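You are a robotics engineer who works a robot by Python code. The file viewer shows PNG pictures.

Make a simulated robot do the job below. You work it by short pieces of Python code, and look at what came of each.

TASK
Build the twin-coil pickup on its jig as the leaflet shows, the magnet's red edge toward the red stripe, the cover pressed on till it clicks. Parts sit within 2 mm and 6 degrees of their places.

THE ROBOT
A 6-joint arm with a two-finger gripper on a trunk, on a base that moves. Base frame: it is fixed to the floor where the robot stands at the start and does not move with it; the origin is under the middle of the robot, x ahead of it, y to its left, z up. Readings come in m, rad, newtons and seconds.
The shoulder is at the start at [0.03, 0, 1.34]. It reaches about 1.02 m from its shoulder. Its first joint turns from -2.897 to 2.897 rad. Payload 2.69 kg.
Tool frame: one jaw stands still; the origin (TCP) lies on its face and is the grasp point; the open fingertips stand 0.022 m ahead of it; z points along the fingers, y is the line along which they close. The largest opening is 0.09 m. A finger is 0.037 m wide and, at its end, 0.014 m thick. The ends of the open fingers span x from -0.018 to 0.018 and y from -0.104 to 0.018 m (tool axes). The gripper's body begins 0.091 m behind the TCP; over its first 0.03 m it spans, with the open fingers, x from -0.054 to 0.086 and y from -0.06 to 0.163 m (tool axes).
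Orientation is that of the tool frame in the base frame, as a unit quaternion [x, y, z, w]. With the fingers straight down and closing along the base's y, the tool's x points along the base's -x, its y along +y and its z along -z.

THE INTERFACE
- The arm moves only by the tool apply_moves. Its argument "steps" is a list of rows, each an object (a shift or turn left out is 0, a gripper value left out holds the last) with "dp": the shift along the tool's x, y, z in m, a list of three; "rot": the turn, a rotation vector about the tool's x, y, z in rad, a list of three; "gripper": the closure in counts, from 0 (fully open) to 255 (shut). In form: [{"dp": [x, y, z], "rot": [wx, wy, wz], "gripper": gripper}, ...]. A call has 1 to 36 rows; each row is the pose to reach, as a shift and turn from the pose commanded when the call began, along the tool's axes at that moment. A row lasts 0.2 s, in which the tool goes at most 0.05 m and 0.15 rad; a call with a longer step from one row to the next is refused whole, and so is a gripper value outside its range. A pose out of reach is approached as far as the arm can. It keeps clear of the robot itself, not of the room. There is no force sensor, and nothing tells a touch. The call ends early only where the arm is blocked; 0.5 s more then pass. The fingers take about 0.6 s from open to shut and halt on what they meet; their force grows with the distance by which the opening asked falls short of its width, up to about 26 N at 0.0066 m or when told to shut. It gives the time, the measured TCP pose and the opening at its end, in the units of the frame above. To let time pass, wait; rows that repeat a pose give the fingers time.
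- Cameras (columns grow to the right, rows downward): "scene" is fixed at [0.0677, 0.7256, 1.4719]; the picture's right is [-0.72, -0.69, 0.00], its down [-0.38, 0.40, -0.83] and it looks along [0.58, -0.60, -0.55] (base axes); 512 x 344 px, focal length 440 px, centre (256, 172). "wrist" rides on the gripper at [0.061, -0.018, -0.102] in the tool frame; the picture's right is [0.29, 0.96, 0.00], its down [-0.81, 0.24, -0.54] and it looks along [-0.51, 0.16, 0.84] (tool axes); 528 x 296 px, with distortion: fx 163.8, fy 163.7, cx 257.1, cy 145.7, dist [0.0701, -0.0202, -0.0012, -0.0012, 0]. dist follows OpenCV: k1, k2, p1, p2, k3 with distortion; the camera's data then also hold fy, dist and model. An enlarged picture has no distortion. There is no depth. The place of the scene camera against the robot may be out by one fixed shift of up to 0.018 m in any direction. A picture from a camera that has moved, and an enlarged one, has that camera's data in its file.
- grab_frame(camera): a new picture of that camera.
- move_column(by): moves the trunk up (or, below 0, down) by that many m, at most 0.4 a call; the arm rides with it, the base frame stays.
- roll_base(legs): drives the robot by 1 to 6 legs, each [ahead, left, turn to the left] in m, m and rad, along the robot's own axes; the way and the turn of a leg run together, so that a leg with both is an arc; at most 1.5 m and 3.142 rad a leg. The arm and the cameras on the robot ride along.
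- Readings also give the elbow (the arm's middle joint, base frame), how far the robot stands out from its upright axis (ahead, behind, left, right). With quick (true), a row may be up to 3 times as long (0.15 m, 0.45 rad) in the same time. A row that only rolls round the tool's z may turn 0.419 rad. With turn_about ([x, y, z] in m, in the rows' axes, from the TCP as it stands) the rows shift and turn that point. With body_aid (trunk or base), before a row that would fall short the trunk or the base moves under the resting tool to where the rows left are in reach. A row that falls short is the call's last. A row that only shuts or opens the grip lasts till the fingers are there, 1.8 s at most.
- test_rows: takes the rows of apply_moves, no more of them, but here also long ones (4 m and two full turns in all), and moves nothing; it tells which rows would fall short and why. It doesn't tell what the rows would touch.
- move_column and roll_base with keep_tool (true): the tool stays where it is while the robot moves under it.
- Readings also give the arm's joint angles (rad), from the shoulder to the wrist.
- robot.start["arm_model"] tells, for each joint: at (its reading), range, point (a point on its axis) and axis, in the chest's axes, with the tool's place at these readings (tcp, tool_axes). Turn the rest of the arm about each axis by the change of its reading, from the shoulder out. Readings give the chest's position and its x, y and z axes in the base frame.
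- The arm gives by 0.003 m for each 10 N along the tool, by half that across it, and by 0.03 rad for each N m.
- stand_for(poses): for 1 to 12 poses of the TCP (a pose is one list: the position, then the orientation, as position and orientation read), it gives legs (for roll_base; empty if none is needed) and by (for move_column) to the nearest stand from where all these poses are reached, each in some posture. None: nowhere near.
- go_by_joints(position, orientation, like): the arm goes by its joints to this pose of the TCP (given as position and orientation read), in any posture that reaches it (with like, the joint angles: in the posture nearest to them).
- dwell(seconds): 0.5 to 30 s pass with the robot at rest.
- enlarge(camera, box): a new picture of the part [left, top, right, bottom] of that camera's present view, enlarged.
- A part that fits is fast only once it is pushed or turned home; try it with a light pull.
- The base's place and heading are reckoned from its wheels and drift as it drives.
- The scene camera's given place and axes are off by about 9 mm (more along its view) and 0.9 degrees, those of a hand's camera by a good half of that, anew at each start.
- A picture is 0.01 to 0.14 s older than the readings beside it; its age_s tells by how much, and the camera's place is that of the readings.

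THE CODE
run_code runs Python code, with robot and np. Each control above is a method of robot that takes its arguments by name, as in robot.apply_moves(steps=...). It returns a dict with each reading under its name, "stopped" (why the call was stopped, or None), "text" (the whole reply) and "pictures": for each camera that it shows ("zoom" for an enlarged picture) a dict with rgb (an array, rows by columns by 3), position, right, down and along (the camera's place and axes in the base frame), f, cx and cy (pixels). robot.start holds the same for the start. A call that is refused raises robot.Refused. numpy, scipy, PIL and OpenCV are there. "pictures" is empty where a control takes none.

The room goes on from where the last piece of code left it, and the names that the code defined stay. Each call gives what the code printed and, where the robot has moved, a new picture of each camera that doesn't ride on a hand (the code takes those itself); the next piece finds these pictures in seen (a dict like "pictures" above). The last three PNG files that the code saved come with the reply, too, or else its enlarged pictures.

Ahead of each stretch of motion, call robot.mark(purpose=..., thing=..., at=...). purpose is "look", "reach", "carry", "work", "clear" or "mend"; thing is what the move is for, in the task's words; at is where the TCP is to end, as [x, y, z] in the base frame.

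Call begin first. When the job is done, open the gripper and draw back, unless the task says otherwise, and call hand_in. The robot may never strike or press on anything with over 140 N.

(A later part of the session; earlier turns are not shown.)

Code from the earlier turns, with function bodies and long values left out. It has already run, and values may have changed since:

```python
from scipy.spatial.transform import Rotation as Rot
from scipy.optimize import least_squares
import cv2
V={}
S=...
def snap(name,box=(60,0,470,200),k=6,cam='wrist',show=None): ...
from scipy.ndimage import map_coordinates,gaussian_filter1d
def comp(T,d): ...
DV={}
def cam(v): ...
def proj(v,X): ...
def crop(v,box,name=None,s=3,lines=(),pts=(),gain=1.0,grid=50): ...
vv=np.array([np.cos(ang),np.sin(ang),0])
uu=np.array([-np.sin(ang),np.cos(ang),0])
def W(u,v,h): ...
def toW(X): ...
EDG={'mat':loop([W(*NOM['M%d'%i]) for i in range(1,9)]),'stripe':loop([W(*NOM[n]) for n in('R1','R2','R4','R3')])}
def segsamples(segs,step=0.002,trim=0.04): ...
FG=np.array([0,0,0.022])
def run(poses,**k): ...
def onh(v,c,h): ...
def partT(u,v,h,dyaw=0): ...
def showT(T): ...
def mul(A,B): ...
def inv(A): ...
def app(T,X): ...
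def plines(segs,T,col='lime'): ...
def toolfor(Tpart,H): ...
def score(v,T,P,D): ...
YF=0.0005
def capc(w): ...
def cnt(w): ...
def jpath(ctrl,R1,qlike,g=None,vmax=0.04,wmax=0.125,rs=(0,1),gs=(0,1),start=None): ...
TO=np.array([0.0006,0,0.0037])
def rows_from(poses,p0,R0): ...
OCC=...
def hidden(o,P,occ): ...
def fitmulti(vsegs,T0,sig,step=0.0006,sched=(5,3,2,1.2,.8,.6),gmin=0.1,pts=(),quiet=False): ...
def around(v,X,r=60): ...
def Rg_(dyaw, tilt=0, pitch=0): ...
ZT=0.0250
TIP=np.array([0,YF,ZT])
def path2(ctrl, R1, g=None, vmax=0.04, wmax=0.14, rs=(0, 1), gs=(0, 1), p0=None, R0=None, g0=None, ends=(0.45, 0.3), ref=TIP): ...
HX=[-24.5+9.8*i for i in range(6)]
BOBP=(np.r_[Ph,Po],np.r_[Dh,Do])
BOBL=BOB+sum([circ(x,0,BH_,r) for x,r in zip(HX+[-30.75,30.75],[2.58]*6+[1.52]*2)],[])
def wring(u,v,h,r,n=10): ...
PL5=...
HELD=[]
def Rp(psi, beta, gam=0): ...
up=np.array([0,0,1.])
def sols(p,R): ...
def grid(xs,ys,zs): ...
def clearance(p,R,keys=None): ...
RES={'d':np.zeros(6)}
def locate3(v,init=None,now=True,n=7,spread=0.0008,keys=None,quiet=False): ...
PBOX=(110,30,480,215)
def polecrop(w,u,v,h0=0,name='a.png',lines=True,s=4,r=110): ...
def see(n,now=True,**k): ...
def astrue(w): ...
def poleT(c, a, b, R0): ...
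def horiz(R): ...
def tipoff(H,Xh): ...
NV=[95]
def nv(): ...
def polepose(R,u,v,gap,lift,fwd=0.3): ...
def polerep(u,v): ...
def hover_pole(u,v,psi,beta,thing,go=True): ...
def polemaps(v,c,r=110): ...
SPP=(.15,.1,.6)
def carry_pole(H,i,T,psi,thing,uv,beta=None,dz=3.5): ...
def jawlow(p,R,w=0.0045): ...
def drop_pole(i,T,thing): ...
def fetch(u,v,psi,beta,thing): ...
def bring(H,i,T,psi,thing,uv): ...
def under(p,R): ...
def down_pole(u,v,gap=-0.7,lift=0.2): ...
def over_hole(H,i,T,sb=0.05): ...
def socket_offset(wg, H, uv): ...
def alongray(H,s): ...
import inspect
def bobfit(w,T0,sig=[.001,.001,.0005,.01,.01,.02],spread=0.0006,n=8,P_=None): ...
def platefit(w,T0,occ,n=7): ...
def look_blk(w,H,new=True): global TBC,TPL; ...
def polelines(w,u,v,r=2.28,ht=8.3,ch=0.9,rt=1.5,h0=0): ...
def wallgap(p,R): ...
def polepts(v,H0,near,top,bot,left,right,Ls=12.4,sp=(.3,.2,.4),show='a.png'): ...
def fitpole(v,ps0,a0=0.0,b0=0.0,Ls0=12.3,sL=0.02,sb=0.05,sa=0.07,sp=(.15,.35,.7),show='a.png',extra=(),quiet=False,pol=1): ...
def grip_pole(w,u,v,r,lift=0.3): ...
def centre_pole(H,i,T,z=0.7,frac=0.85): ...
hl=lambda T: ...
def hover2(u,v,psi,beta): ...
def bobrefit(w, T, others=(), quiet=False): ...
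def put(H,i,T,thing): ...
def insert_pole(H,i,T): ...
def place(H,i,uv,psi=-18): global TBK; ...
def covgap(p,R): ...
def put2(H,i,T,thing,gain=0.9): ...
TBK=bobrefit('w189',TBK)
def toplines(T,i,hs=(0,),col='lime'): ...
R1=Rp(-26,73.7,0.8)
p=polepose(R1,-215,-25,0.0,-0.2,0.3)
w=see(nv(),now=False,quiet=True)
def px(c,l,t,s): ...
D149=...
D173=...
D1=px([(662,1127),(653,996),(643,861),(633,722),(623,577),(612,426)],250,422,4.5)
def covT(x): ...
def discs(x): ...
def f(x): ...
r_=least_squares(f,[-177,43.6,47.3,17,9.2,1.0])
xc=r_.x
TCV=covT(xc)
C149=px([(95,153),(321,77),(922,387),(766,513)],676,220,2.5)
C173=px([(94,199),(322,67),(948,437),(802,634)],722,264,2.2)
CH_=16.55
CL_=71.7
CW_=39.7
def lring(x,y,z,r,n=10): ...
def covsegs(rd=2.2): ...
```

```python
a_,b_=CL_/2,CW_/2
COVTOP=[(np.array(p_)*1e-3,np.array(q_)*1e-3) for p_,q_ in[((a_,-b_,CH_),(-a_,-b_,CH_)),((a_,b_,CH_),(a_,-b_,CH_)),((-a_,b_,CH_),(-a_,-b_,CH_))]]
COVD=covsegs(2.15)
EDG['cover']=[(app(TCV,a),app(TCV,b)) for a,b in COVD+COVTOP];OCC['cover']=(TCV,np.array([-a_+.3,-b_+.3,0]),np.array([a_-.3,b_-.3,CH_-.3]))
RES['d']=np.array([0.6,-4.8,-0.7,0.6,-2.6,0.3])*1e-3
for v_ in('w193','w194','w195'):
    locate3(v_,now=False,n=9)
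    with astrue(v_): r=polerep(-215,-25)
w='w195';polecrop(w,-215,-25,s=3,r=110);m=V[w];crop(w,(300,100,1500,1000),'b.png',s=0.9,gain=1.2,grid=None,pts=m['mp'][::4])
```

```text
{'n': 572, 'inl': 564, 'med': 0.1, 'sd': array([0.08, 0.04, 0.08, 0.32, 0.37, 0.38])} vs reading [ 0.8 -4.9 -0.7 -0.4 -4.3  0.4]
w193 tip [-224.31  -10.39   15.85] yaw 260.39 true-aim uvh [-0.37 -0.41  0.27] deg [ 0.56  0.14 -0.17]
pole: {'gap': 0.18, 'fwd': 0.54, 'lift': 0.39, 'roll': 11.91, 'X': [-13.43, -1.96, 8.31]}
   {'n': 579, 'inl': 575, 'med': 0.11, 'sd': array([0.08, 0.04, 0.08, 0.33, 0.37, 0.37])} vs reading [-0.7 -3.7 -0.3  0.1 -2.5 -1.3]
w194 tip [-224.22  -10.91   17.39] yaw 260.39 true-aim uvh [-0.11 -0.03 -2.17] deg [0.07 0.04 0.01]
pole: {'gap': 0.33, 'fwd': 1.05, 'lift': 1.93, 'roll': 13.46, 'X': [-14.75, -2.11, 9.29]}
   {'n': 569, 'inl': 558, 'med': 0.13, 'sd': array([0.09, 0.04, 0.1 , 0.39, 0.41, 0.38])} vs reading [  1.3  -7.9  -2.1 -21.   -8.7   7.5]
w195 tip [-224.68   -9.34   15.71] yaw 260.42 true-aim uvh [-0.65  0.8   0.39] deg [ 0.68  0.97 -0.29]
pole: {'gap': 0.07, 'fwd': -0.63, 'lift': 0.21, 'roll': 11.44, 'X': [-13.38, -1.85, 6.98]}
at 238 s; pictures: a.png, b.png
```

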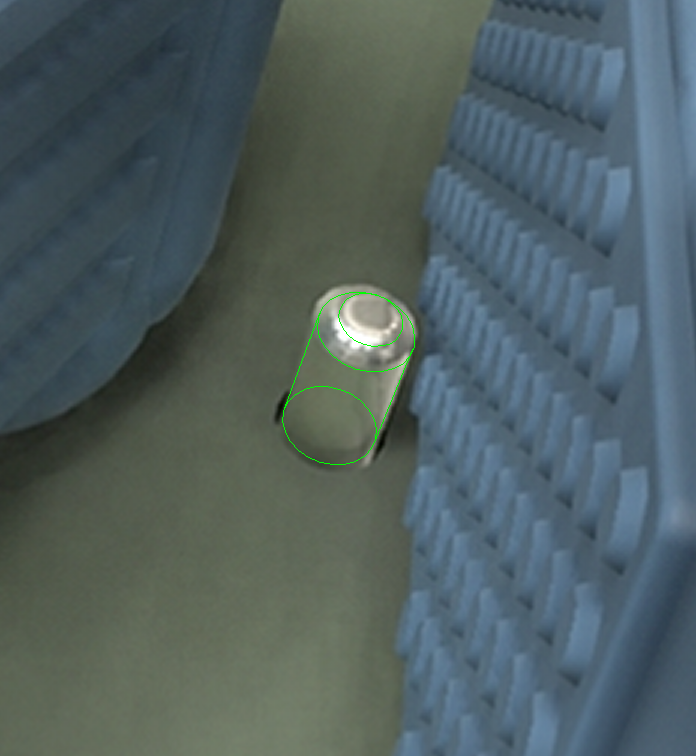

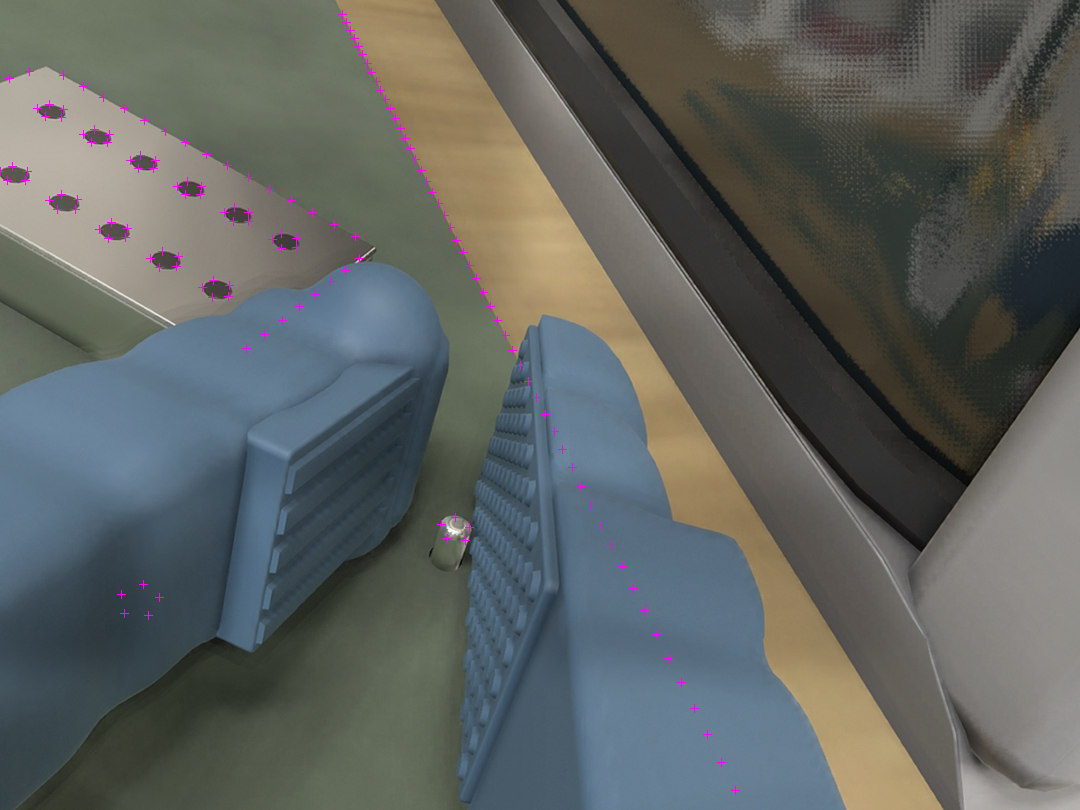

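```python
RES['d']=np.array([0.6,-4.8,-0.7,0.0,-3.0,0.3])*1e-3
def see2(now=True):
    w='w%d'%nv();snap(w,PBOX);res=RES['d'].copy();locate3(w,now=False,quiet=True);locate3(w,init=cam(w),now=now,n=3);RES['d']=res;return w
run([(S['p'],S['R'],248)]);w=see2(now=False)
with astrue(w): r=polerep(-215,-25)
ps0=r['X']*1e-3;ps0[1]=-0.0013
x,Tp=fitpole(w,ps0,a0=(r['gap']+0.5)/10.5,Ls0=7.3,sL=0.1,sp=SPP,show='b.png',pol=0)
Tt=(V[w]['p'],V[w]['R']);HP=mul(inv(Tt),poleT(Tp[0],x[3]*0.4,x[4]*0.7+np.radians(2.0),horiz(Tt[1])))
```

```text
t 238.7 rows 1 tip [-224.03  -10.14   15.32] yaw 260.70 read-aim mm [ 6.  -0.5  5.5] deg [ 0.02 -0.38  0.31] w 0.0041 g 248 stopped None
w196 tip [-224.48   -9.73   16.02] yaw 260.88 true-aim uvh [-0.44  0.41  0.7 ] deg [-0.33 -0.09  0.19]
   {'n': 584, 'inl': 577, 'med': 0.12, 'sd': array([0.09, 0.04, 0.09, 0.33, 0.38, 0.36])} vs reading [ 0.9 -4.5 -1.1 -1.1 -2.3  2.1]
w196 tip [-224.47   -9.73   16.02] yaw 260.88 true-aim uvh [-0.44  0.4   0.7 ] deg [-0.33 -0.09  0.19]
pole: {'gap': 0.27, 'fwd': -0.27, 'lift': 0.49, 'roll': 11.22, 'X': [-13.17, -2.05, 7.19]}
pole: shoulder [-13.16  -1.57   7.47] lean side 4.3 fore -7.0 Ls 7.38 scores [39.2, 39.1, 39.1, 38.9]
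at 239 s; pictures: scene, b.png
```

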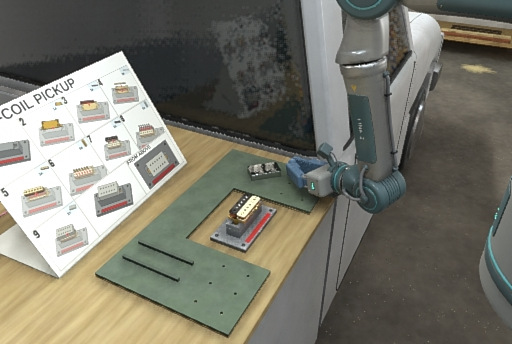

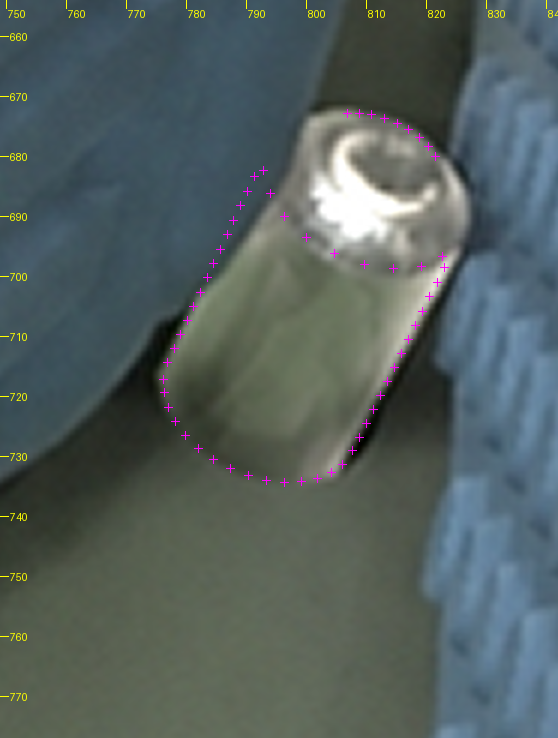

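```python
S['p'],S['R']=Tt[0]-up*0.0005,Tt[1].copy()
HP=place(HP,5,(-215,-25),psi=-22)
```

```text
min clearances {'fix': 10, 'mov': 10, 'body': 20, 'white': 74, 'cam': 120, 'wrist': 44} end {'fix': 7, 'mov': 7, 'body': 32, 'white': 71, 'cam': 134, 'wrist': 41}
every row is in reach
t 241.5 rows 12 tip [16.68 24.42 72.4 ] yaw 264.61 read-aim mm [6.3 0.  4.5] deg [ 0.04  0.4  -0.24] w 0.0041 g 248 stopped None
w197 tip [16.83 26.35 72.99] yaw 264.22 true-aim uvh [0.15 1.93 0.59] deg [ 0.33  0.06 -0.4 ]
pole: shoulder [-13.2   -1.2    7.33] lean side 2.2 fore -1.7 Ls 12.40 scores [48.5, 48.5, 48.5, 48.5]
bobbin moved [-0.03 -0.06  0.14] pts 34 contrast 0.28
tip - hole [0.59 1.61 4.71] lean [-2.7  0.7] w 0.0041
t 242.1 rows 1 tip [17.15 24.5  69.85] yaw 264.14 read-aim mm [ 4.  -1.2  2.9] deg [ 0.12 -0.3   0.34] w 0.0041 g 248 stopped None
w198 tip [17.5  24.52 70.03] yaw 264.27 true-aim uvh [0.36 0.02 0.18] deg [-0.1   0.5   0.12]
pole: shoulder [-13.19  -1.15   7.34] lean side 1.2 fore 0.0 Ls 12.40 scores [48.0, 48.0, 48.0, 48.0]
bobbin moved [ 0.1  -0.05  0.05] pts 33 contrast 0.27
tip - hole [0.47 0.21 1.32] lean [-1.1 -0.5] w 0.0041
offset [0.47   0.2057 1.3249]
at 242 s; pictures: scene, a.png
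```

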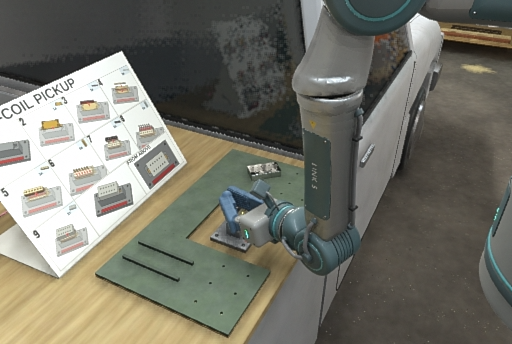

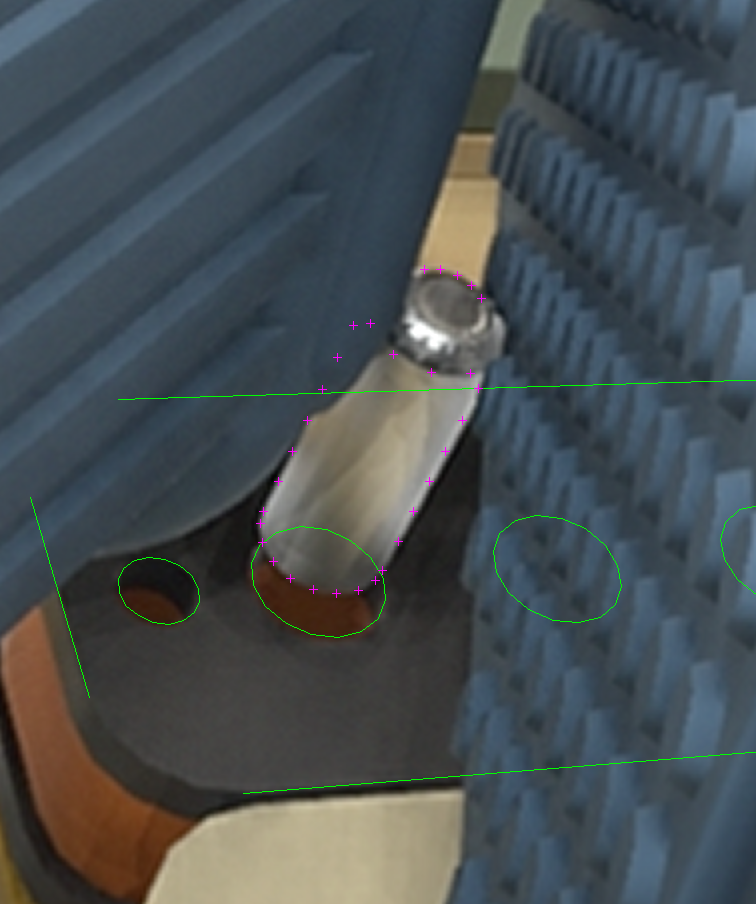

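```python
print(put(HP,5,TBK,'steel pole'))
```

```text
t 242.6 rows 1 tip [17.03 24.31 64.91] yaw 264.27 read-aim mm [ 4.7 -0.6  3. ] deg [-0.31 -0.45  0.13] w 0.0041 g 248 stopped None
w199 tip [17.15 24.07 64.45] yaw 264.18 true-aim uvh [ 0.12 -0.24 -0.46] deg [-0.35 -0.51 -0.06]
depth asked 3.8 tip - hole [-0.07 -0.1  -4.42] w 0.0041
pole: shoulder [-13.2   -1.21   7.3 ] lean side 0.8 fore -0.8 Ls 9.00 scores [35.0, 35.0, 35.0, 34.5]
slip -0.01
t 243.1 rows 1 tip [17.03 24.31 64.91] yaw 264.27 read-aim mm [ 4.3 -0.9  2.5] deg [-0.34 -0.61 -0.03] w 0.01 g 228 stopped None
w200 tip [17.   24.   63.73] yaw 264.18 true-aim uvh [-0.03 -0.31 -1.18] deg [-0.33 -0.55 -0.06]
True
at 243 s; pictures: scene, b.png, c.png
```

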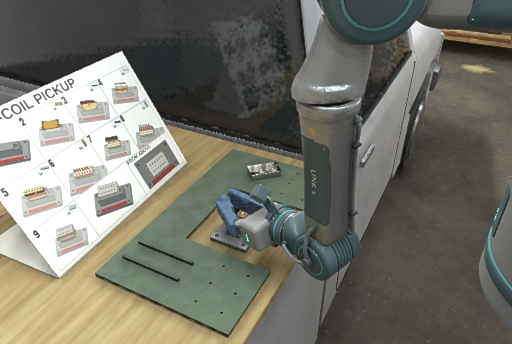

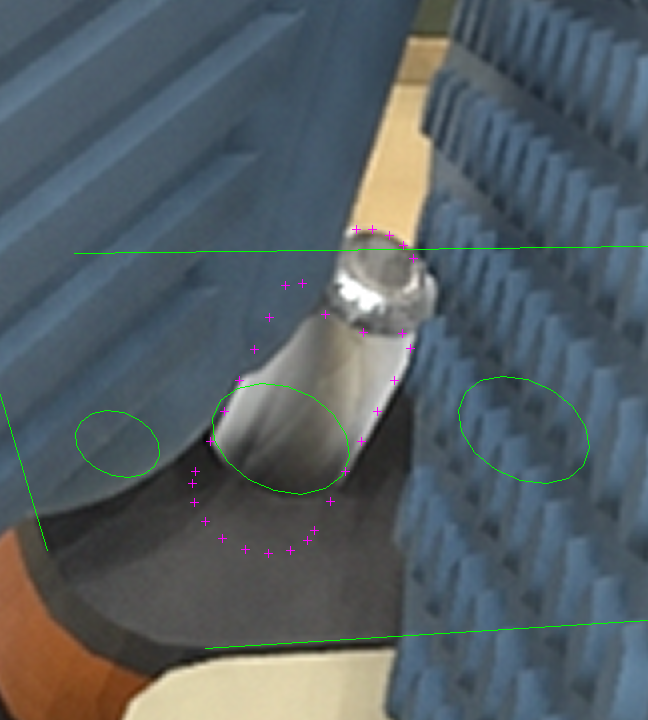

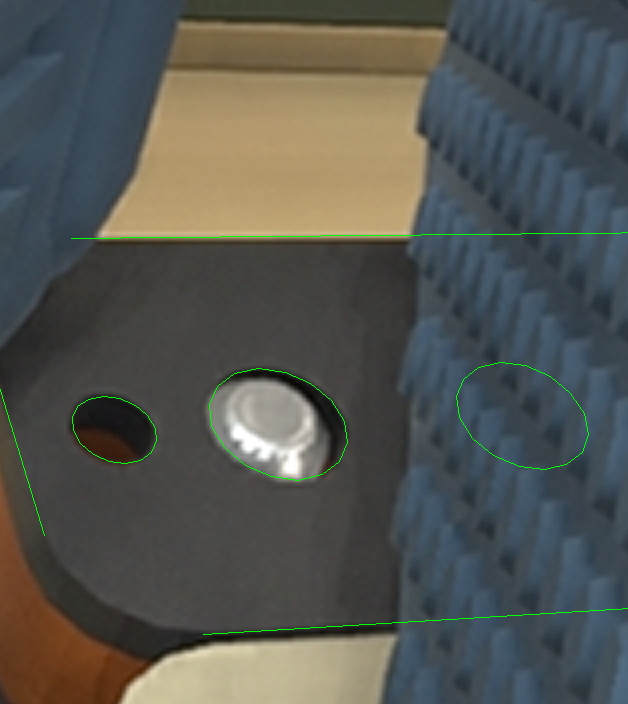

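```python
for w_ in(0.0,0.01,0.03,0.0397,0.05,0.06,0.07): print(w_,np.round(capc(w_)*1e3,2),cnt(w_))
print(YF,ZT,TIP,FG,TO)
R=Rg_(-46.97,0,0);print(np.round(np.array([uu,vv,up])@R,2))
print(np.round(np.array([uu,vv,up])@TCV[1],2))
```

```text
0.0 [ 0.   -8.5   4.71] 253.86666666666665
0.01 [  0.   -18.5    8.47] 225.53333333333333
0.03 [  0.   -38.5   12.31] 168.86666666666667
0.0397 [  0.   -48.2   12.56] 141.38333333333335
0.05 [  0.   -58.5   11.69] 112.19999999999999
0.06 [  0.  -68.5   9.7] 83.86666666666667
0.07 [  0.   -78.5    6.51] 55.533333333333324
0.0005 0.025 [0.     0.0005 0.025 ] [0.    0.    0.022] [0.0006 0.     0.0037]
[[-0.68  0.73  0.  ]
 [-0.73 -0.68  0.  ]
 [ 0.    0.   -1.  ]]
[[ 0.68  0.73  0.  ]
 [ 0.73 -0.68  0.  ]
 [ 0.    0.    1.  ]]
at 243 s; pictures: none, as the robot has not moved
```

```python
def covgrip(T,gap=0.0,tiph=1.2,dx=0.0): return mul(T,(np.array([dx,CW_/2-YF*1e3+gap,ZT*1e3+tiph])*1e-3,np.diag([-1.,1,-1])))
pg,Rg=covgrip(TCV,1.0);ph,_=covgrip(TCV,3.5,25.0);print(sols(ph,Rg),S['r']['joint angles'])
TCF=partT(0,-0.3,30,0);print(sols(*covgrip(TCF,0,1.2)))
p0=S['p'].copy()
ps=jpath([p0+up*0.10,ph+up*0.10+uu*0.05-vv*0.02,ph+up*0.04,ph],Rg,[-0.1,1.1,0,1.5,-0.3,0.5,-0.2],g=cnt(0.05),rs=(0.08,0.88),gs=(0.3,0.9))
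for p,R,g in ps: print(np.round(toW(p)),int(g),clearance(p,R),wallgap(p,R))
print(robot.test_rows(steps=rows_from(ps,S['p'],S['R']))['text'])
```

```text
[([-0.15, 1.14, 1.48, 0.01, 0.53, -0.9], 0.92), ([-0.15, 1.14, 1.48, -3.14, -0.53, 2.25], -0.27)] [-0.775, 1.367, 0.0, 1.861, -2.265, 1.419, 0.0]
[([-0.42, 1.06, 1.67, 0.01, 0.41, -1.44], 0.89), ([-0.42, 1.06, 1.67, -3.14, -0.41, 1.7], -0.27)]
[24.  4. 82.] 228 {'fix': 13, 'mov': 11, 'body': 33, 'white': 76, 'cam': 135, 'wrist': 40} 206.9
[20.  4. 98.] 228 {'fix': 28, 'mov': 27, 'body': 50, 'white': 93, 'cam': 151, 'wrist': 56} 212.5
[ 13.   5. 110.] 228 {'fix': 39, 'mov': 39, 'body': 64, 'white': 107, 'cam': 164, 'wrist': 71} 222.2
[  4.   5. 119.] 228 {'fix': 47, 'mov': 47, 'body': 76, 'white': 118, 'cam': 176, 'wrist': 85} 229.7
[ -5.   6. 125.] 228 {'fix': 53, 'mov': 54, 'body': 87, 'white': 127, 'cam': 186, 'wrist': 99} 235.5
[-15.   7. 129.] 228 {'fix': 56, 'mov': 58, 'body': 97, 'white': 134, 'cam': 193, 'wrist': 112} 240.0
[-25.   7. 132.] 221 {'fix': 58, 'mov': 60, 'body': 106, 'white': 140, 'cam': 166, 'wrist': 124} 241.0
[-35.   8. 134.] 214 {'fix': 59, 'mov': 62, 'body': 114, 'white': 145, 'cam': 171, 'wrist': 134} 230.8
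[-44.   9. 134.] 207 {'fix': 71, 'mov': 62, 'body': 121, 'white': 151, 'cam': 175, 'wrist': 143} 221.2
[-54.  10. 134.] 200 {'fix': 71, 'mov': 62, 'body': 95, 'white': 156, 'cam': 178, 'wrist': 152} 212.3
[-63.  11. 133.] 193 {'fix': 72, 'mov': 91, 'body': 102, 'white': 141, 'cam': 180, 'wrist': 161} 203.9
[-73.  12. 131.] 186 {'fix': 88, 'mov': 92, 'body': 105, 'white': 146, 'cam': 181, 'wrist': 170} 196.2
[-82.  13. 129.] 179 {'fix': 85, 'mov': 93, 'body': 111, 'white': 150, 'cam': 203, 'wrist': 178} 188.6
[-91.  14. 126.] 172 {'fix': 82, 'mov': 92, 'body': 116, 'white': 154, 'cam': 214, 'wrist': 186} 177.3
[-100.   16.  122.] 165 {'fix': 79, 'mov': 89, 'body': 120, 'white': 158, 'cam': 211, 'wrist': 192} 163.1
[-109.   17.  118.] 158 {'fix': 75, 'mov': 85, 'body': 123, 'white': 160, 'cam': 206, 'wrist': 161} 142.9
[-117.   18.  113.] 150 {'fix': 71, 'mov': 81, 'body': 161, 'white': 162, 'cam': 199, 'wrist': 165} 124.0
[-126.   20.  107.] 143 {'fix': 66, 'mov': 76, 'body': 162, 'white': 159, 'cam': 192, 'wrist': 168} 106.5
[-134.   22.  100.] 135 {'fix': 60, 'mov': 71, 'body': 161, 'white': 159, 'cam': 182, 'wrist': 169} 90.9
[-142.   23.   92.] 127 {'fix': 54, 'mov': 64, 'body': 157, 'white': 158, 'cam': 172, 'wrist': 203} 77.5
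[-149.   25.   83.] 118 {'fix': 46, 'mov': 56, 'body': 151, 'white': 120, 'cam': 159, 'wrist': 200} 66.8
[-159.   28.   63.] 112 {'fix': 27, 'mov': 37, 'body': 132, 'white': 138, 'cam': 139, 'wrist': 181} 57.1
[-161.   29.   50.] 112 {'fix': 14, 'mov': 24, 'body': 119, 'white': 126, 'cam': 126, 'wrist': 169} 55.2
every row is in reach
at 243 s; pictures: scene
```

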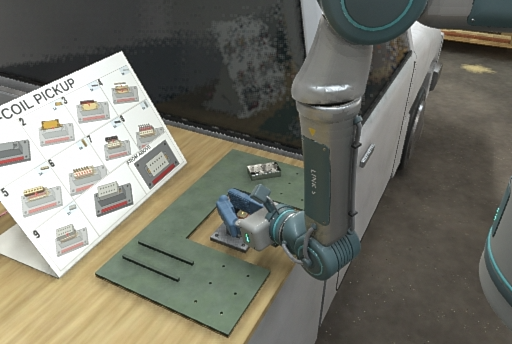

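```python
robot.mark(purpose='reach',thing='cover',at=[float(x) for x in pg])
r=run(ps);print(r['joint angles'])
RES['d']=np.zeros(6);w='w%d'%nv();snap(w,(40,0,440,200));locate3(w,n=14,spread=0.0015)
m=V[w];crop(w,(0,0,2307,1173),'a.png',s=0.55,gain=1.1,grid=None,pts=m['mp'][::5])
snap('s%d'%NV[0],(200,175,285,232),cam='scene',show='b.png');print(NV)
```

```text
t 248.5 rows 23 tip [-160.55   28.53   28.  ] yaw 149.50 read-aim mm [ 2.3 -0.4  0.2] deg [-0.06  0.1   0.4 ] w 0.0507 g 112 stopped None
[-0.155, 1.126, 0.0, 1.489, -0.002, 0.525, -0.888]
   {'n': 1003, 'inl': 874, 'med': 0.18, 'sd': array([0.04, 0.05, 0.02, 0.28, 0.18, 0.14])} vs reading [ 1.5 -0.9  0.2  0.3 -1.4 -0.8]
w201 tip [-161.03   28.14   26.17] yaw 149.85 true-aim uvh [-0.48 -0.39 -1.83] deg [ 0.25 -0.05  0.35]
[201]
at 248 s; pictures: scene, a.png, b.png
```

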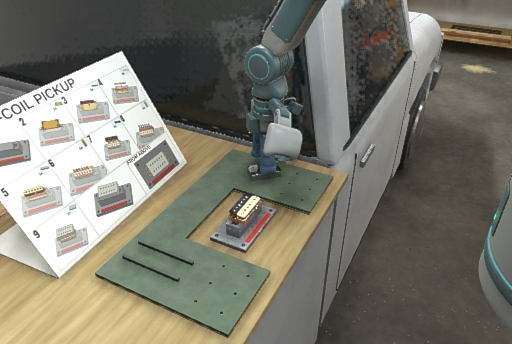

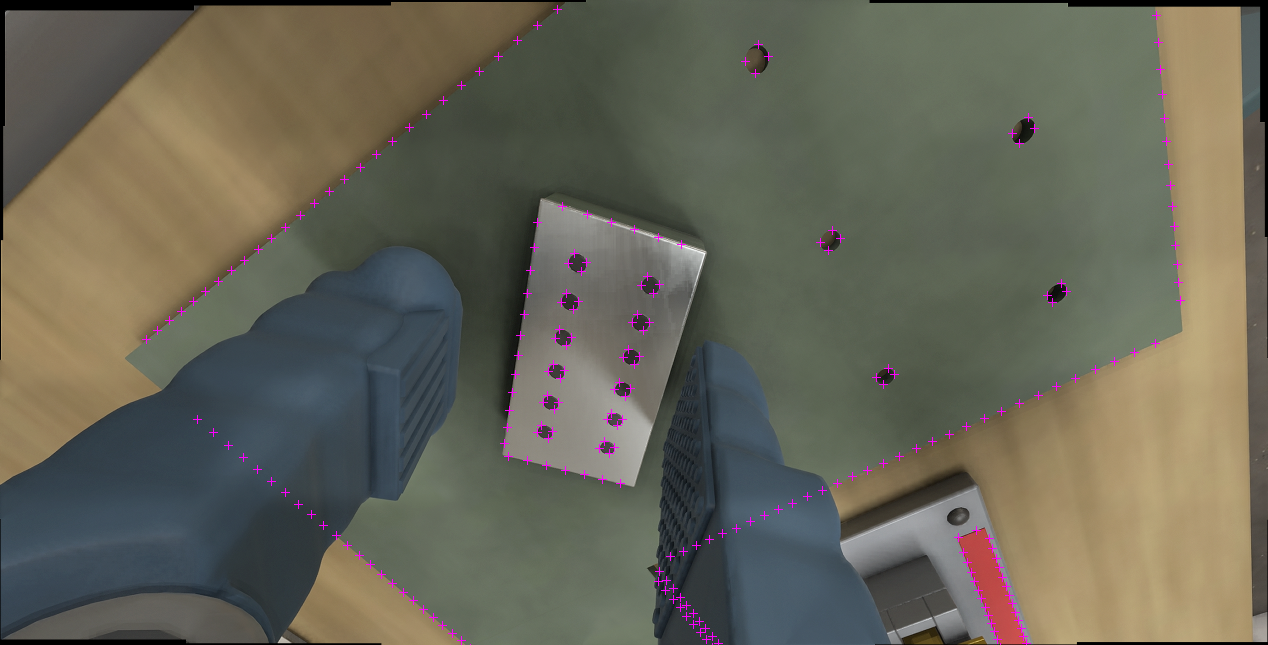

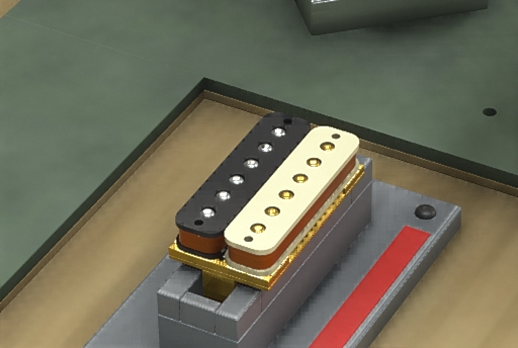

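```python
print([k for k in V if k[0]=='s'],[k for k in DV if k[0]=='s'])
s='s201'
Pj,Dj=segsamples(EDG['stripe']+EDG['mat'],0.001)
ok=~hidden(cam(s)[0],Pj,list(OCC.values()));q=proj(s,Pj);H_,W_=V[s]['rgb'].shape[:2];ok&=(q[:,0]>5)&(q[:,0]<W_-5)&(q[:,1]>5)&(q[:,1]<H_-5)
Tj=fitmulti([(s,(Pj[ok]-W(0,0,0),Dj[ok]))],(W(0,0,0),np.eye(3)),[.001,.001,.0001,.0001,.0001,.002],sched=(3,2,1.2,.8),quiet=True);print('static check',np.round(toW(Tj[0]),2))
Tc=fitmulti([(s,BOBP)],partT(0,-9.5,34.5,0),[.001,.001,.0001,.001,.001,.02],sched=(4,3,2,1.2,.8));Tk=fitmulti([(s,BOBP)],partT(0,9,34.5,0),[.001,.001,.0001,.001,.001,.02],sched=(4,3,2,1.2,.8))
crop(s,around(s,W(np.array([-38,38,-38,38]),np.array([20,20,-20,-20]),np.array([46,30,40,28])),8),'a.png',s=5,gain=1.15,grid=None,lines=plines(BOBL,Tc)+plines(BOBL,Tk))
COVE=[(np.array(p_)*1e-3,np.array(q_)*1e-3) for p_,q_ in[((a_,b_,CH_),(-a_,b_,CH_))]]
COVP=segsamples(COVD+COVTOP+COVE,0.0008);COVDP=segsamples(COVD,0.0006)
w='w201';T1=fitmulti([(w,COVDP)],TCV,[.001,.001,.0005,.01,.01,.02],sched=(3,2,1.2,.8,.6));T2=fitmulti([(w,COVP)],TCV,[.001,.001,.0005,.01,.01,.02],sched=(3,2,1.2,.8,.6))
crop(w,around(w,app(TCV,np.array([[38,22,17],[-38,22,17],[38,-22,17],[-38,-22,17],[-38,22,0],[-38,-22,0]])*1e-3),10),'b.png',s=1.8,gain=1.1,grid=None,lines=plines(COVD+COVTOP+COVE,T1))
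```

```text
['s0', 's1', 's2', 's3', 's4', 's6', 's6b', 's7', 's11', 's12', 's13', 's14', 's15', 's19', 's22', 's23', 's24', 's25', 's26', 's27', 's28', 's29', 's32', 's33', 's34', 's38', 's48', 's50', 's51', 's52', 's64', 's65', 's66', 's67', 's68', 's69', 's84', 's85', 's92', 's201'] []
static check [ 0.03 -0.01 -0.05]
  part uvh [-0.49 -9.38 34.52] roll(+v side down) -0.01 pitch(+u end down) 0.02 yaw 0.44 [('s201', 332, 331, 0.21)]
  part uvh [-0.37  8.72 34.5 ] roll(+v side down) -0.00 pitch(+u end down) 0.00 yaw 0.47 [('s201', 328, 289, 0.11)]
  part uvh [-177.28   44.12   -0.06] roll(+v side down) -0.00 pitch(+u end down) 0.14 yaw -46.95 [('w201', 240, 240, 0.27)]
  part uvh [-178.09   43.28    1.93] roll(+v side down) 0.08 pitch(+u end down) 1.49 yaw -47.09 [('w201', 512, 439, 0.45)]
at 248 s; pictures: a.png, b.png
```

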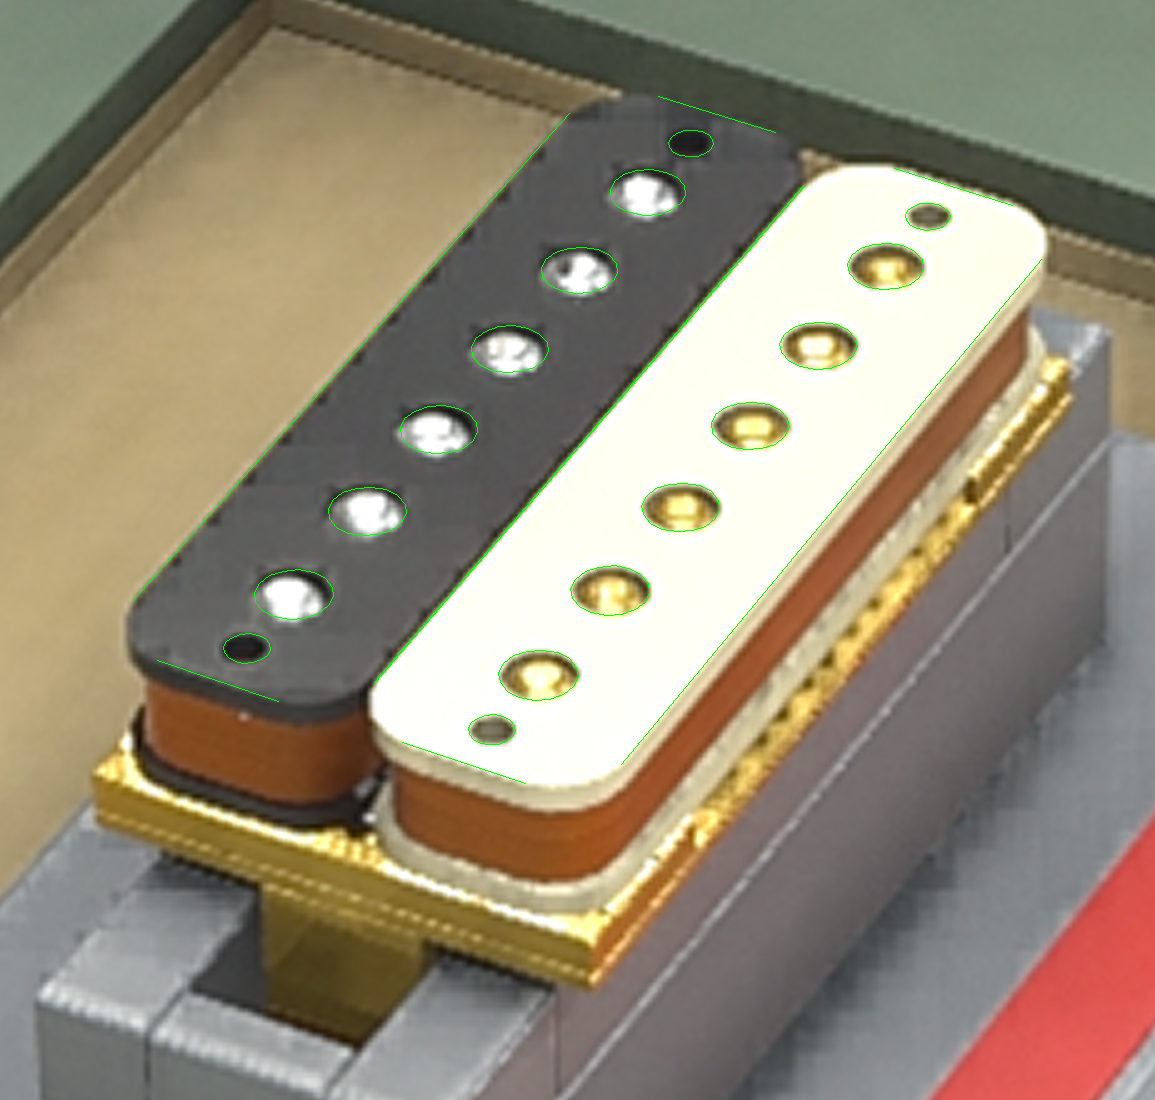

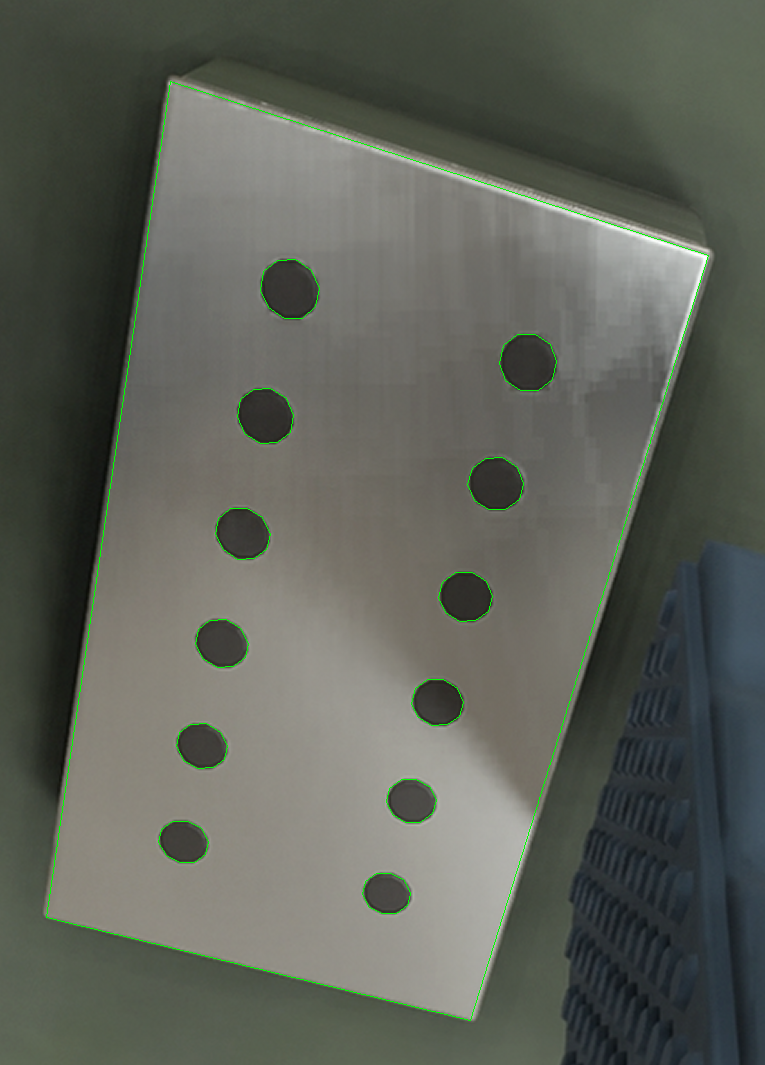

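```python
def edgeprof(v,T,side,z=CH_):
    out=[];g=cv2.GaussianBlur(V[v]['rgb'].astype(np.float32).mean(2),(0,0),0.6);ds=np.arange(-1.5,1.5,0.05)
    for d in ds:
        t=np.linspace(-0.8,0.8,60)
        P=np.c_[np.full(60,side[0]*(36+d)),t*20,np.full(60,z)] if side[0] else np.c_[t*36,np.full(60,side[1]*(20+d)),np.full(60,z)]
        q=proj(v,app(T,P*1e-3));out.append(map_coordinates(g,[q[:,1]-.5,q[:,0]-.5],order=1).mean())
    out=np.array(out);gr=-np.gradient(out);return round(float((36 if side[0] else 20)+ds[gr.argmax()]),2),round(float(gr.max()),1)
for sd in((1,0),(-1,0),(0,1),(0,-1)): print(sd,[(v_,edgeprof(v_,T1,sd)) for v_ in('w201','w173','w181')])
Tp_=fitmulti([(s,segsamples([(np.array(a)*1e-3,np.array(b)*1e-3) for a,b in[((34.5,-18.5,-1.2),(34.5,18.5,-1.2)),((34.5,18.5,-1.2),(-34.5,18.5,-1.2)),((34.5,-18.5,-1.2),(34.5,-18.5,3)),((34.5,-18.5,3),(22,-18.5,3))]],0.0006))],partT(-0.3,-0.3,31.2,0.4),[.001,.001,.00005,.001,.001,.02],sched=(3,2,1.2,.8))
crop(s,around(s,W(np.array([-38,38,-38,38]),np.array([20,20,-20,-20]),np.array([46,30,40,28])),8),'a.png',s=5,gain=1.15,grid=None,lines=plines(PL5+[(np.array([34.5,-18.5,-1.2])*1e-3,np.array([34.5,18.5,-1.2])*1e-3)],Tp_))
```

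```text
(1, 0) [('w201', (35.9, 5.9)), ('w173', (35.35, 0.1)), ('w181', (35.75, 4.3))]
(-1, 0) [('w201', (36.15, 9.4)), ('w173', (37.45, 0.7)), ('w181', (37.05, 0.2))]
(0, 1) [('w201', (20.25, 9.6)), ('w173', (20.65, 6.0)), ('w181', (20.45, 4.2))]
(0, -1) [('w201', (20.2, 8.8)), ('w173', (18.7, 0.1)), ('w181', (19.0, 0.1))]
  part uvh [-0.3   0.32 31.2 ] roll(+v side down) -0.01 pitch(+u end down) 0.01 yaw 0.66 [('s201', 201, 180, 0.42)]
at 248 s; pictures: a.png
```

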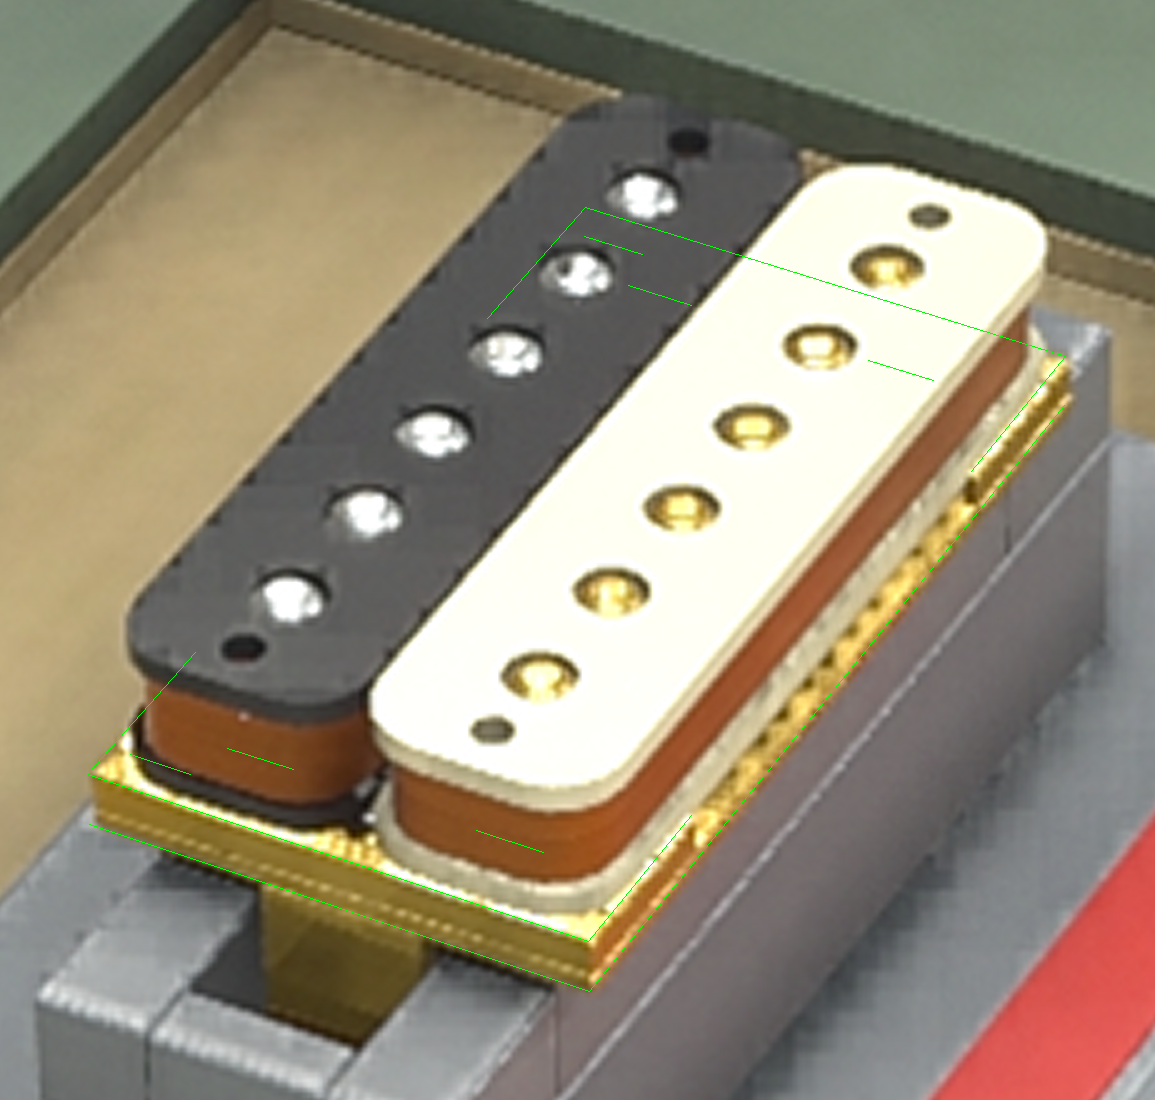

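```python
CL_=72.3;CW_=40.4;a_,b_=CL_/2,CW_/2
COVO=[(np.array(p_)*1e-3,np.array(q_)*1e-3) for p_,q_ in[((a_,-b_,CH_),(-a_,-b_,CH_)),((a_-.15,b_,CH_),(a_-.15,-b_,CH_)),((-a_,b_,CH_),(-a_,-b_,CH_)),((a_,b_,CH_),(-a_,b_,CH_))]]
COVD=covsegs(2.1);COVDP=segsamples(COVD,0.0006)
TCV=partT(-177.27,44.12,0,-46.95);EDG['cover']=[(app(TCV,a),app(TCV,b)) for a,b in COVD]
pg,Rg=covgrip(TCV,1.0,1.5)
run([(covgrip(TCV,2.6,15)[0],Rg,None),(covgrip(TCV,1.8,5)[0],Rg,None),(pg,Rg,None)])
def covrep(T):
    H=mul(inv((S['p'],S['R'])),T);print('cover in tool',np.round(H[0]*1e3,2),'gap %.2f'%(YF*1e3-app(H,[0,b_*1e-3,0.008])[1]*1e3),'tip above its rim %.2f'%(H[0][2]*1e3-ZT*1e3),'rot',np.round(np.degrees(Rot.from_matrix(H[1]@np.diag([-1.,1,-1])).as_rotvec()),2));return H
def covbox(w,T,r=10): return around(w,app(T,np.array([[38,30,17],[-38,30,17],[38,-30,17],[-38,-30,17],[-40,26,0],[-40,-26,0]])*1e-3),r)
w='w%d'%nv();snap(w,(40,0,440,200));locate3(w,n=8,quiet=True);covrep(TCV)
crop(w,covbox(w,TCV,30),'b.png',s=1.2,gain=1.1,grid=None,lines=plines(COVD+COVO,TCV))
```

```text
t 249.6 rows 3 tip [-162.14   29.99    4.5 ] yaw 149.52 read-aim mm [ 3.3 -2.   1.8] deg [ 0.36  0.07 -0.03] w 0.0507 g 112 stopped None
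w202 tip [-163.6    29.91    5.25] yaw 149.18 true-aim uvh [-1.46 -0.08  0.75] deg [-0.13 -0.43 -0.34]
cover in tool [ -1.19 -19.65  27.38] gap 0.01 tip above its rim 2.38 rot [-0.41 -0.2  -0.34]
at 250 s; pictures: scene, b.png
```

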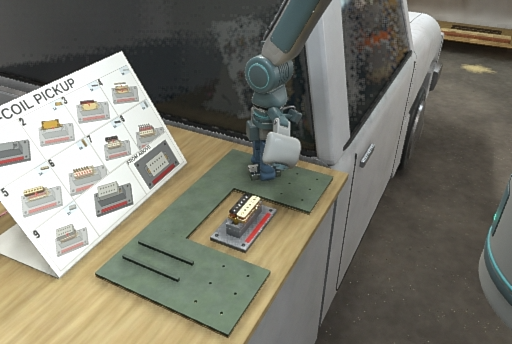

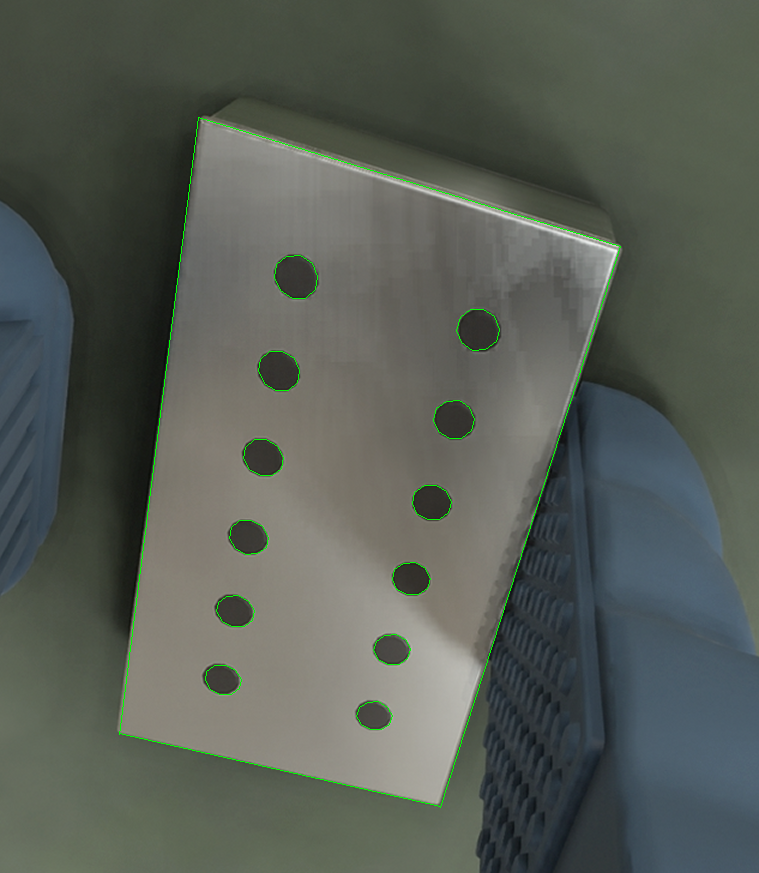

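```python
pg,Rg=covgrip(TCV,0.5,1.1)
run([(pg,Rg,cnt(0.045)),(pg,Rg,162)])
del EDG['cover'];del OCC['cover']
HC=mul(inv((S['p'],S['R'])),TCV);CB=(np.array([-36.3,-20.4,0]),np.array([36.3,20.4,16.6]));HELD[:]=[(HC,)+CB]
def covfit(w,T0,sig=[.001,.001,.001,.01,.01,.02]):
    rng=np.random.default_rng(1);best=None
    for i in range(4):
        x=np.zeros(6)
        if i: x[:2]=rng.normal(0,0.0005,2)
        T=fitmulti([(w,COVDP),(w,segsamples([COVO[0],COVO[1]],0.002))],comp(T0,x),sig,sched=(3,2,1.2,.8,.6),quiet=True);s_=score(w,mul(inv(T),cam(w)),*COVDP)
        if best is None or s_>best[0]: best=(s_,T)
    print('cover',round(float(best[0]),1),showT(best[1]));return best[1]
w='w%d'%nv();snap(w,(40,0,440,200));locate3(w,n=8,quiet=True);Tc_=covfit(w,TCV);HC=covrep(Tc_)
crop(w,covbox(w,TCV,30),'b.png',s=1.2,gain=1.1,grid=None,lines=plines(COVD+COVO,Tc_))
```

```text
t 250.3 rows 2 tip [-162.51   30.33    4.1 ] yaw 149.52 read-aim mm [1.  0.7 2.5] deg [0.5  0.28 0.38] w 0.0395 g 162 stopped None
w203 tip [-162.64   31.07    4.55] yaw 149.84 true-aim uvh [-0.13  0.74  0.45] deg [0.33 0.59 0.32]
cover 120.0 uvh [-177.15   44.23    0.22] roll(+v side down) 0.26 pitch(+u end down) 0.17 yaw -46.93
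cover in tool [  0.41 -19.63  26.11] gap -0.14 tip above its rim 1.11 rot [0.49 0.41 0.3 ]
at 250 s; pictures: scene, b.png
```

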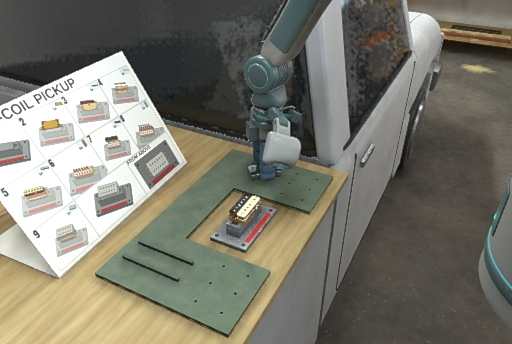

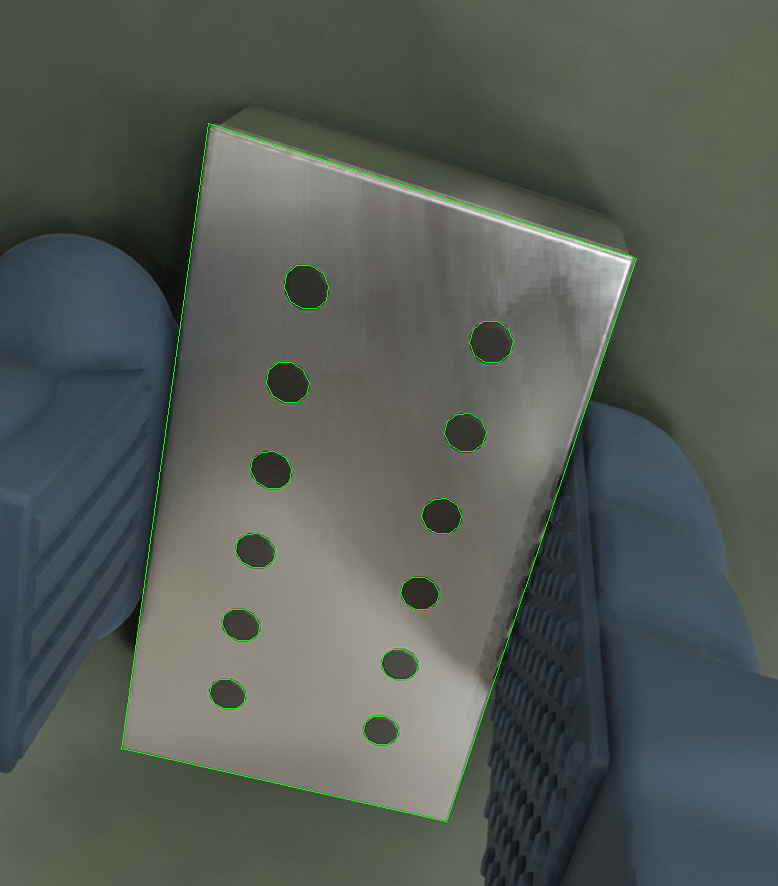

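```python
HC=mul(inv((S['p'],S['R'])),partT(-177.17,44.2,0.1,-46.93));HELD[:]=[(HC,)+CB]
AS=[-0.38,-0.15,0.5]
def covto(h,H,du=0,dv=0): return toolfor(partT(AS[0]+du,AS[1]+dv,h,AS[2]),H)
ph,Rh=covto(49.8,HC)
ps=path2([S['p']+up*0.075,ph+up*0.035-uu*0.045,ph],Rh,vmax=0.032,ends=(0.3,0.17),rs=(0.12,0.82),ref=HC[0])
CR=grid([-36.2,0,36.2],[-20.2,20.2],[0])
for p,R,g in ps:
    X=toW(app(mul((p,R),HC),CR));print(np.round(X.mean(0),1),'lead u %.0f'%X[:,0].max(),wallgap(p,R))
tr=robot.test_rows(steps=rows_from(ps,S['p'],S['R']))['text'];print(tr)
ok=all(toW(app(mul((p,R),HC),CR))[:,2].min()>49.5 or toW(app(mul((p,R),HC),CR))[:,0].max()<-70 for p,R,g in ps);assert ok and 'every row' in tr
robot.mark(purpose='carry',thing='cover',at=[float(x) for x in covto(30,HC)[0]])
run(ps)
w='w%d'%nv();snap(w,(40,0,440,200));locate3(w,n=10);Tc_=covfit(w,mul((S['p'],S['R']),HC));HC2=covrep(Tc_)
m=V[w];crop(w,(0,0,2307,1173),'a.png',s=0.55,gain=1.1,grid=None,pts=m['mp'][::5],lines=plines(COVD+COVO,Tc_))
s='s%d'%NV[0];snap(s,(200,175,285,232),cam='scene')
COVB=[(np.array(p_)*1e-3,np.array(q_)*1e-3) for p_,q_ in[((a_,-b_,0),(a_,b_,0)),((a_,b_,0),(-a_,b_,0)),((a_,b_,0),(a_,b_,CH_)),((a_,-b_,0),(a_,-b_,CH_)),((a_,-b_,CH_),(a_,b_,CH_)),((a_,b_,CH_),(-a_,b_,CH_)),((a_,-b_,CH_),(-a_,-b_,CH_))]]
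SBX=around(s,W(np.array([-38,38,-38,38]),np.array([22,22,-22,-22]),np.array([66,30,50,24])),8)
crop(s,SBX,'b.png',s=4,gain=1.15,grid=None,lines=plines(COVB,Tc_))
```

```text
[-174.9   44.7    9.1] lead u -135 53.7
[-161.1   42.8   33.7] lead u -121 64.5
[-142.5   37.8   49.7] lead u -101 77.4
[-120.9   31.    60.4] lead u -79 94.9
[-97.8  23.6  66.7] lead u -57 115.5
[-74.   16.1  69.2] lead u -34 138.4
[-49.9   9.   68.1] lead u -12 163.2
[-23.7   2.7  62. ] lead u 13 190.1
[-4.7 -0.  52.9] lead u 32 209.1
[-0.4 -0.2 49.8] lead u 36 213.4
every row is in reach
t 252.7 rows 10 tip [ -0.22 -19.73  54.25] yaw 197.27 read-aim mm [1.6 1.8 2.1] deg [ 0.2  -0.08 -0.34] w 0.0395 g 162 stopped None
   {'n': 561, 'inl': 459, 'med': 0.2, 'sd': array([0.05, 0.07, 0.04, 0.33, 0.18, 0.28])} vs reading [-0.4 -1.7 -1.2 -5.3  4.6 -3.4]
w204 tip [  0.17 -18.07  54.2 ] yaw 197.06 true-aim uvh [ 0.38  1.66 -0.05] deg [ 0.13  0.17 -0.21]
cover 120.0 uvh [-0.01  1.41 49.81] roll(+v side down) 0.25 pitch(+u end down) 0.08 yaw 0.29
cover in tool [  0.4  -19.54  26.12] gap -0.23 tip above its rim 1.12 rot [0.53 0.41 0.3 ]
at 253 s; pictures: scene, a.png, b.png
```

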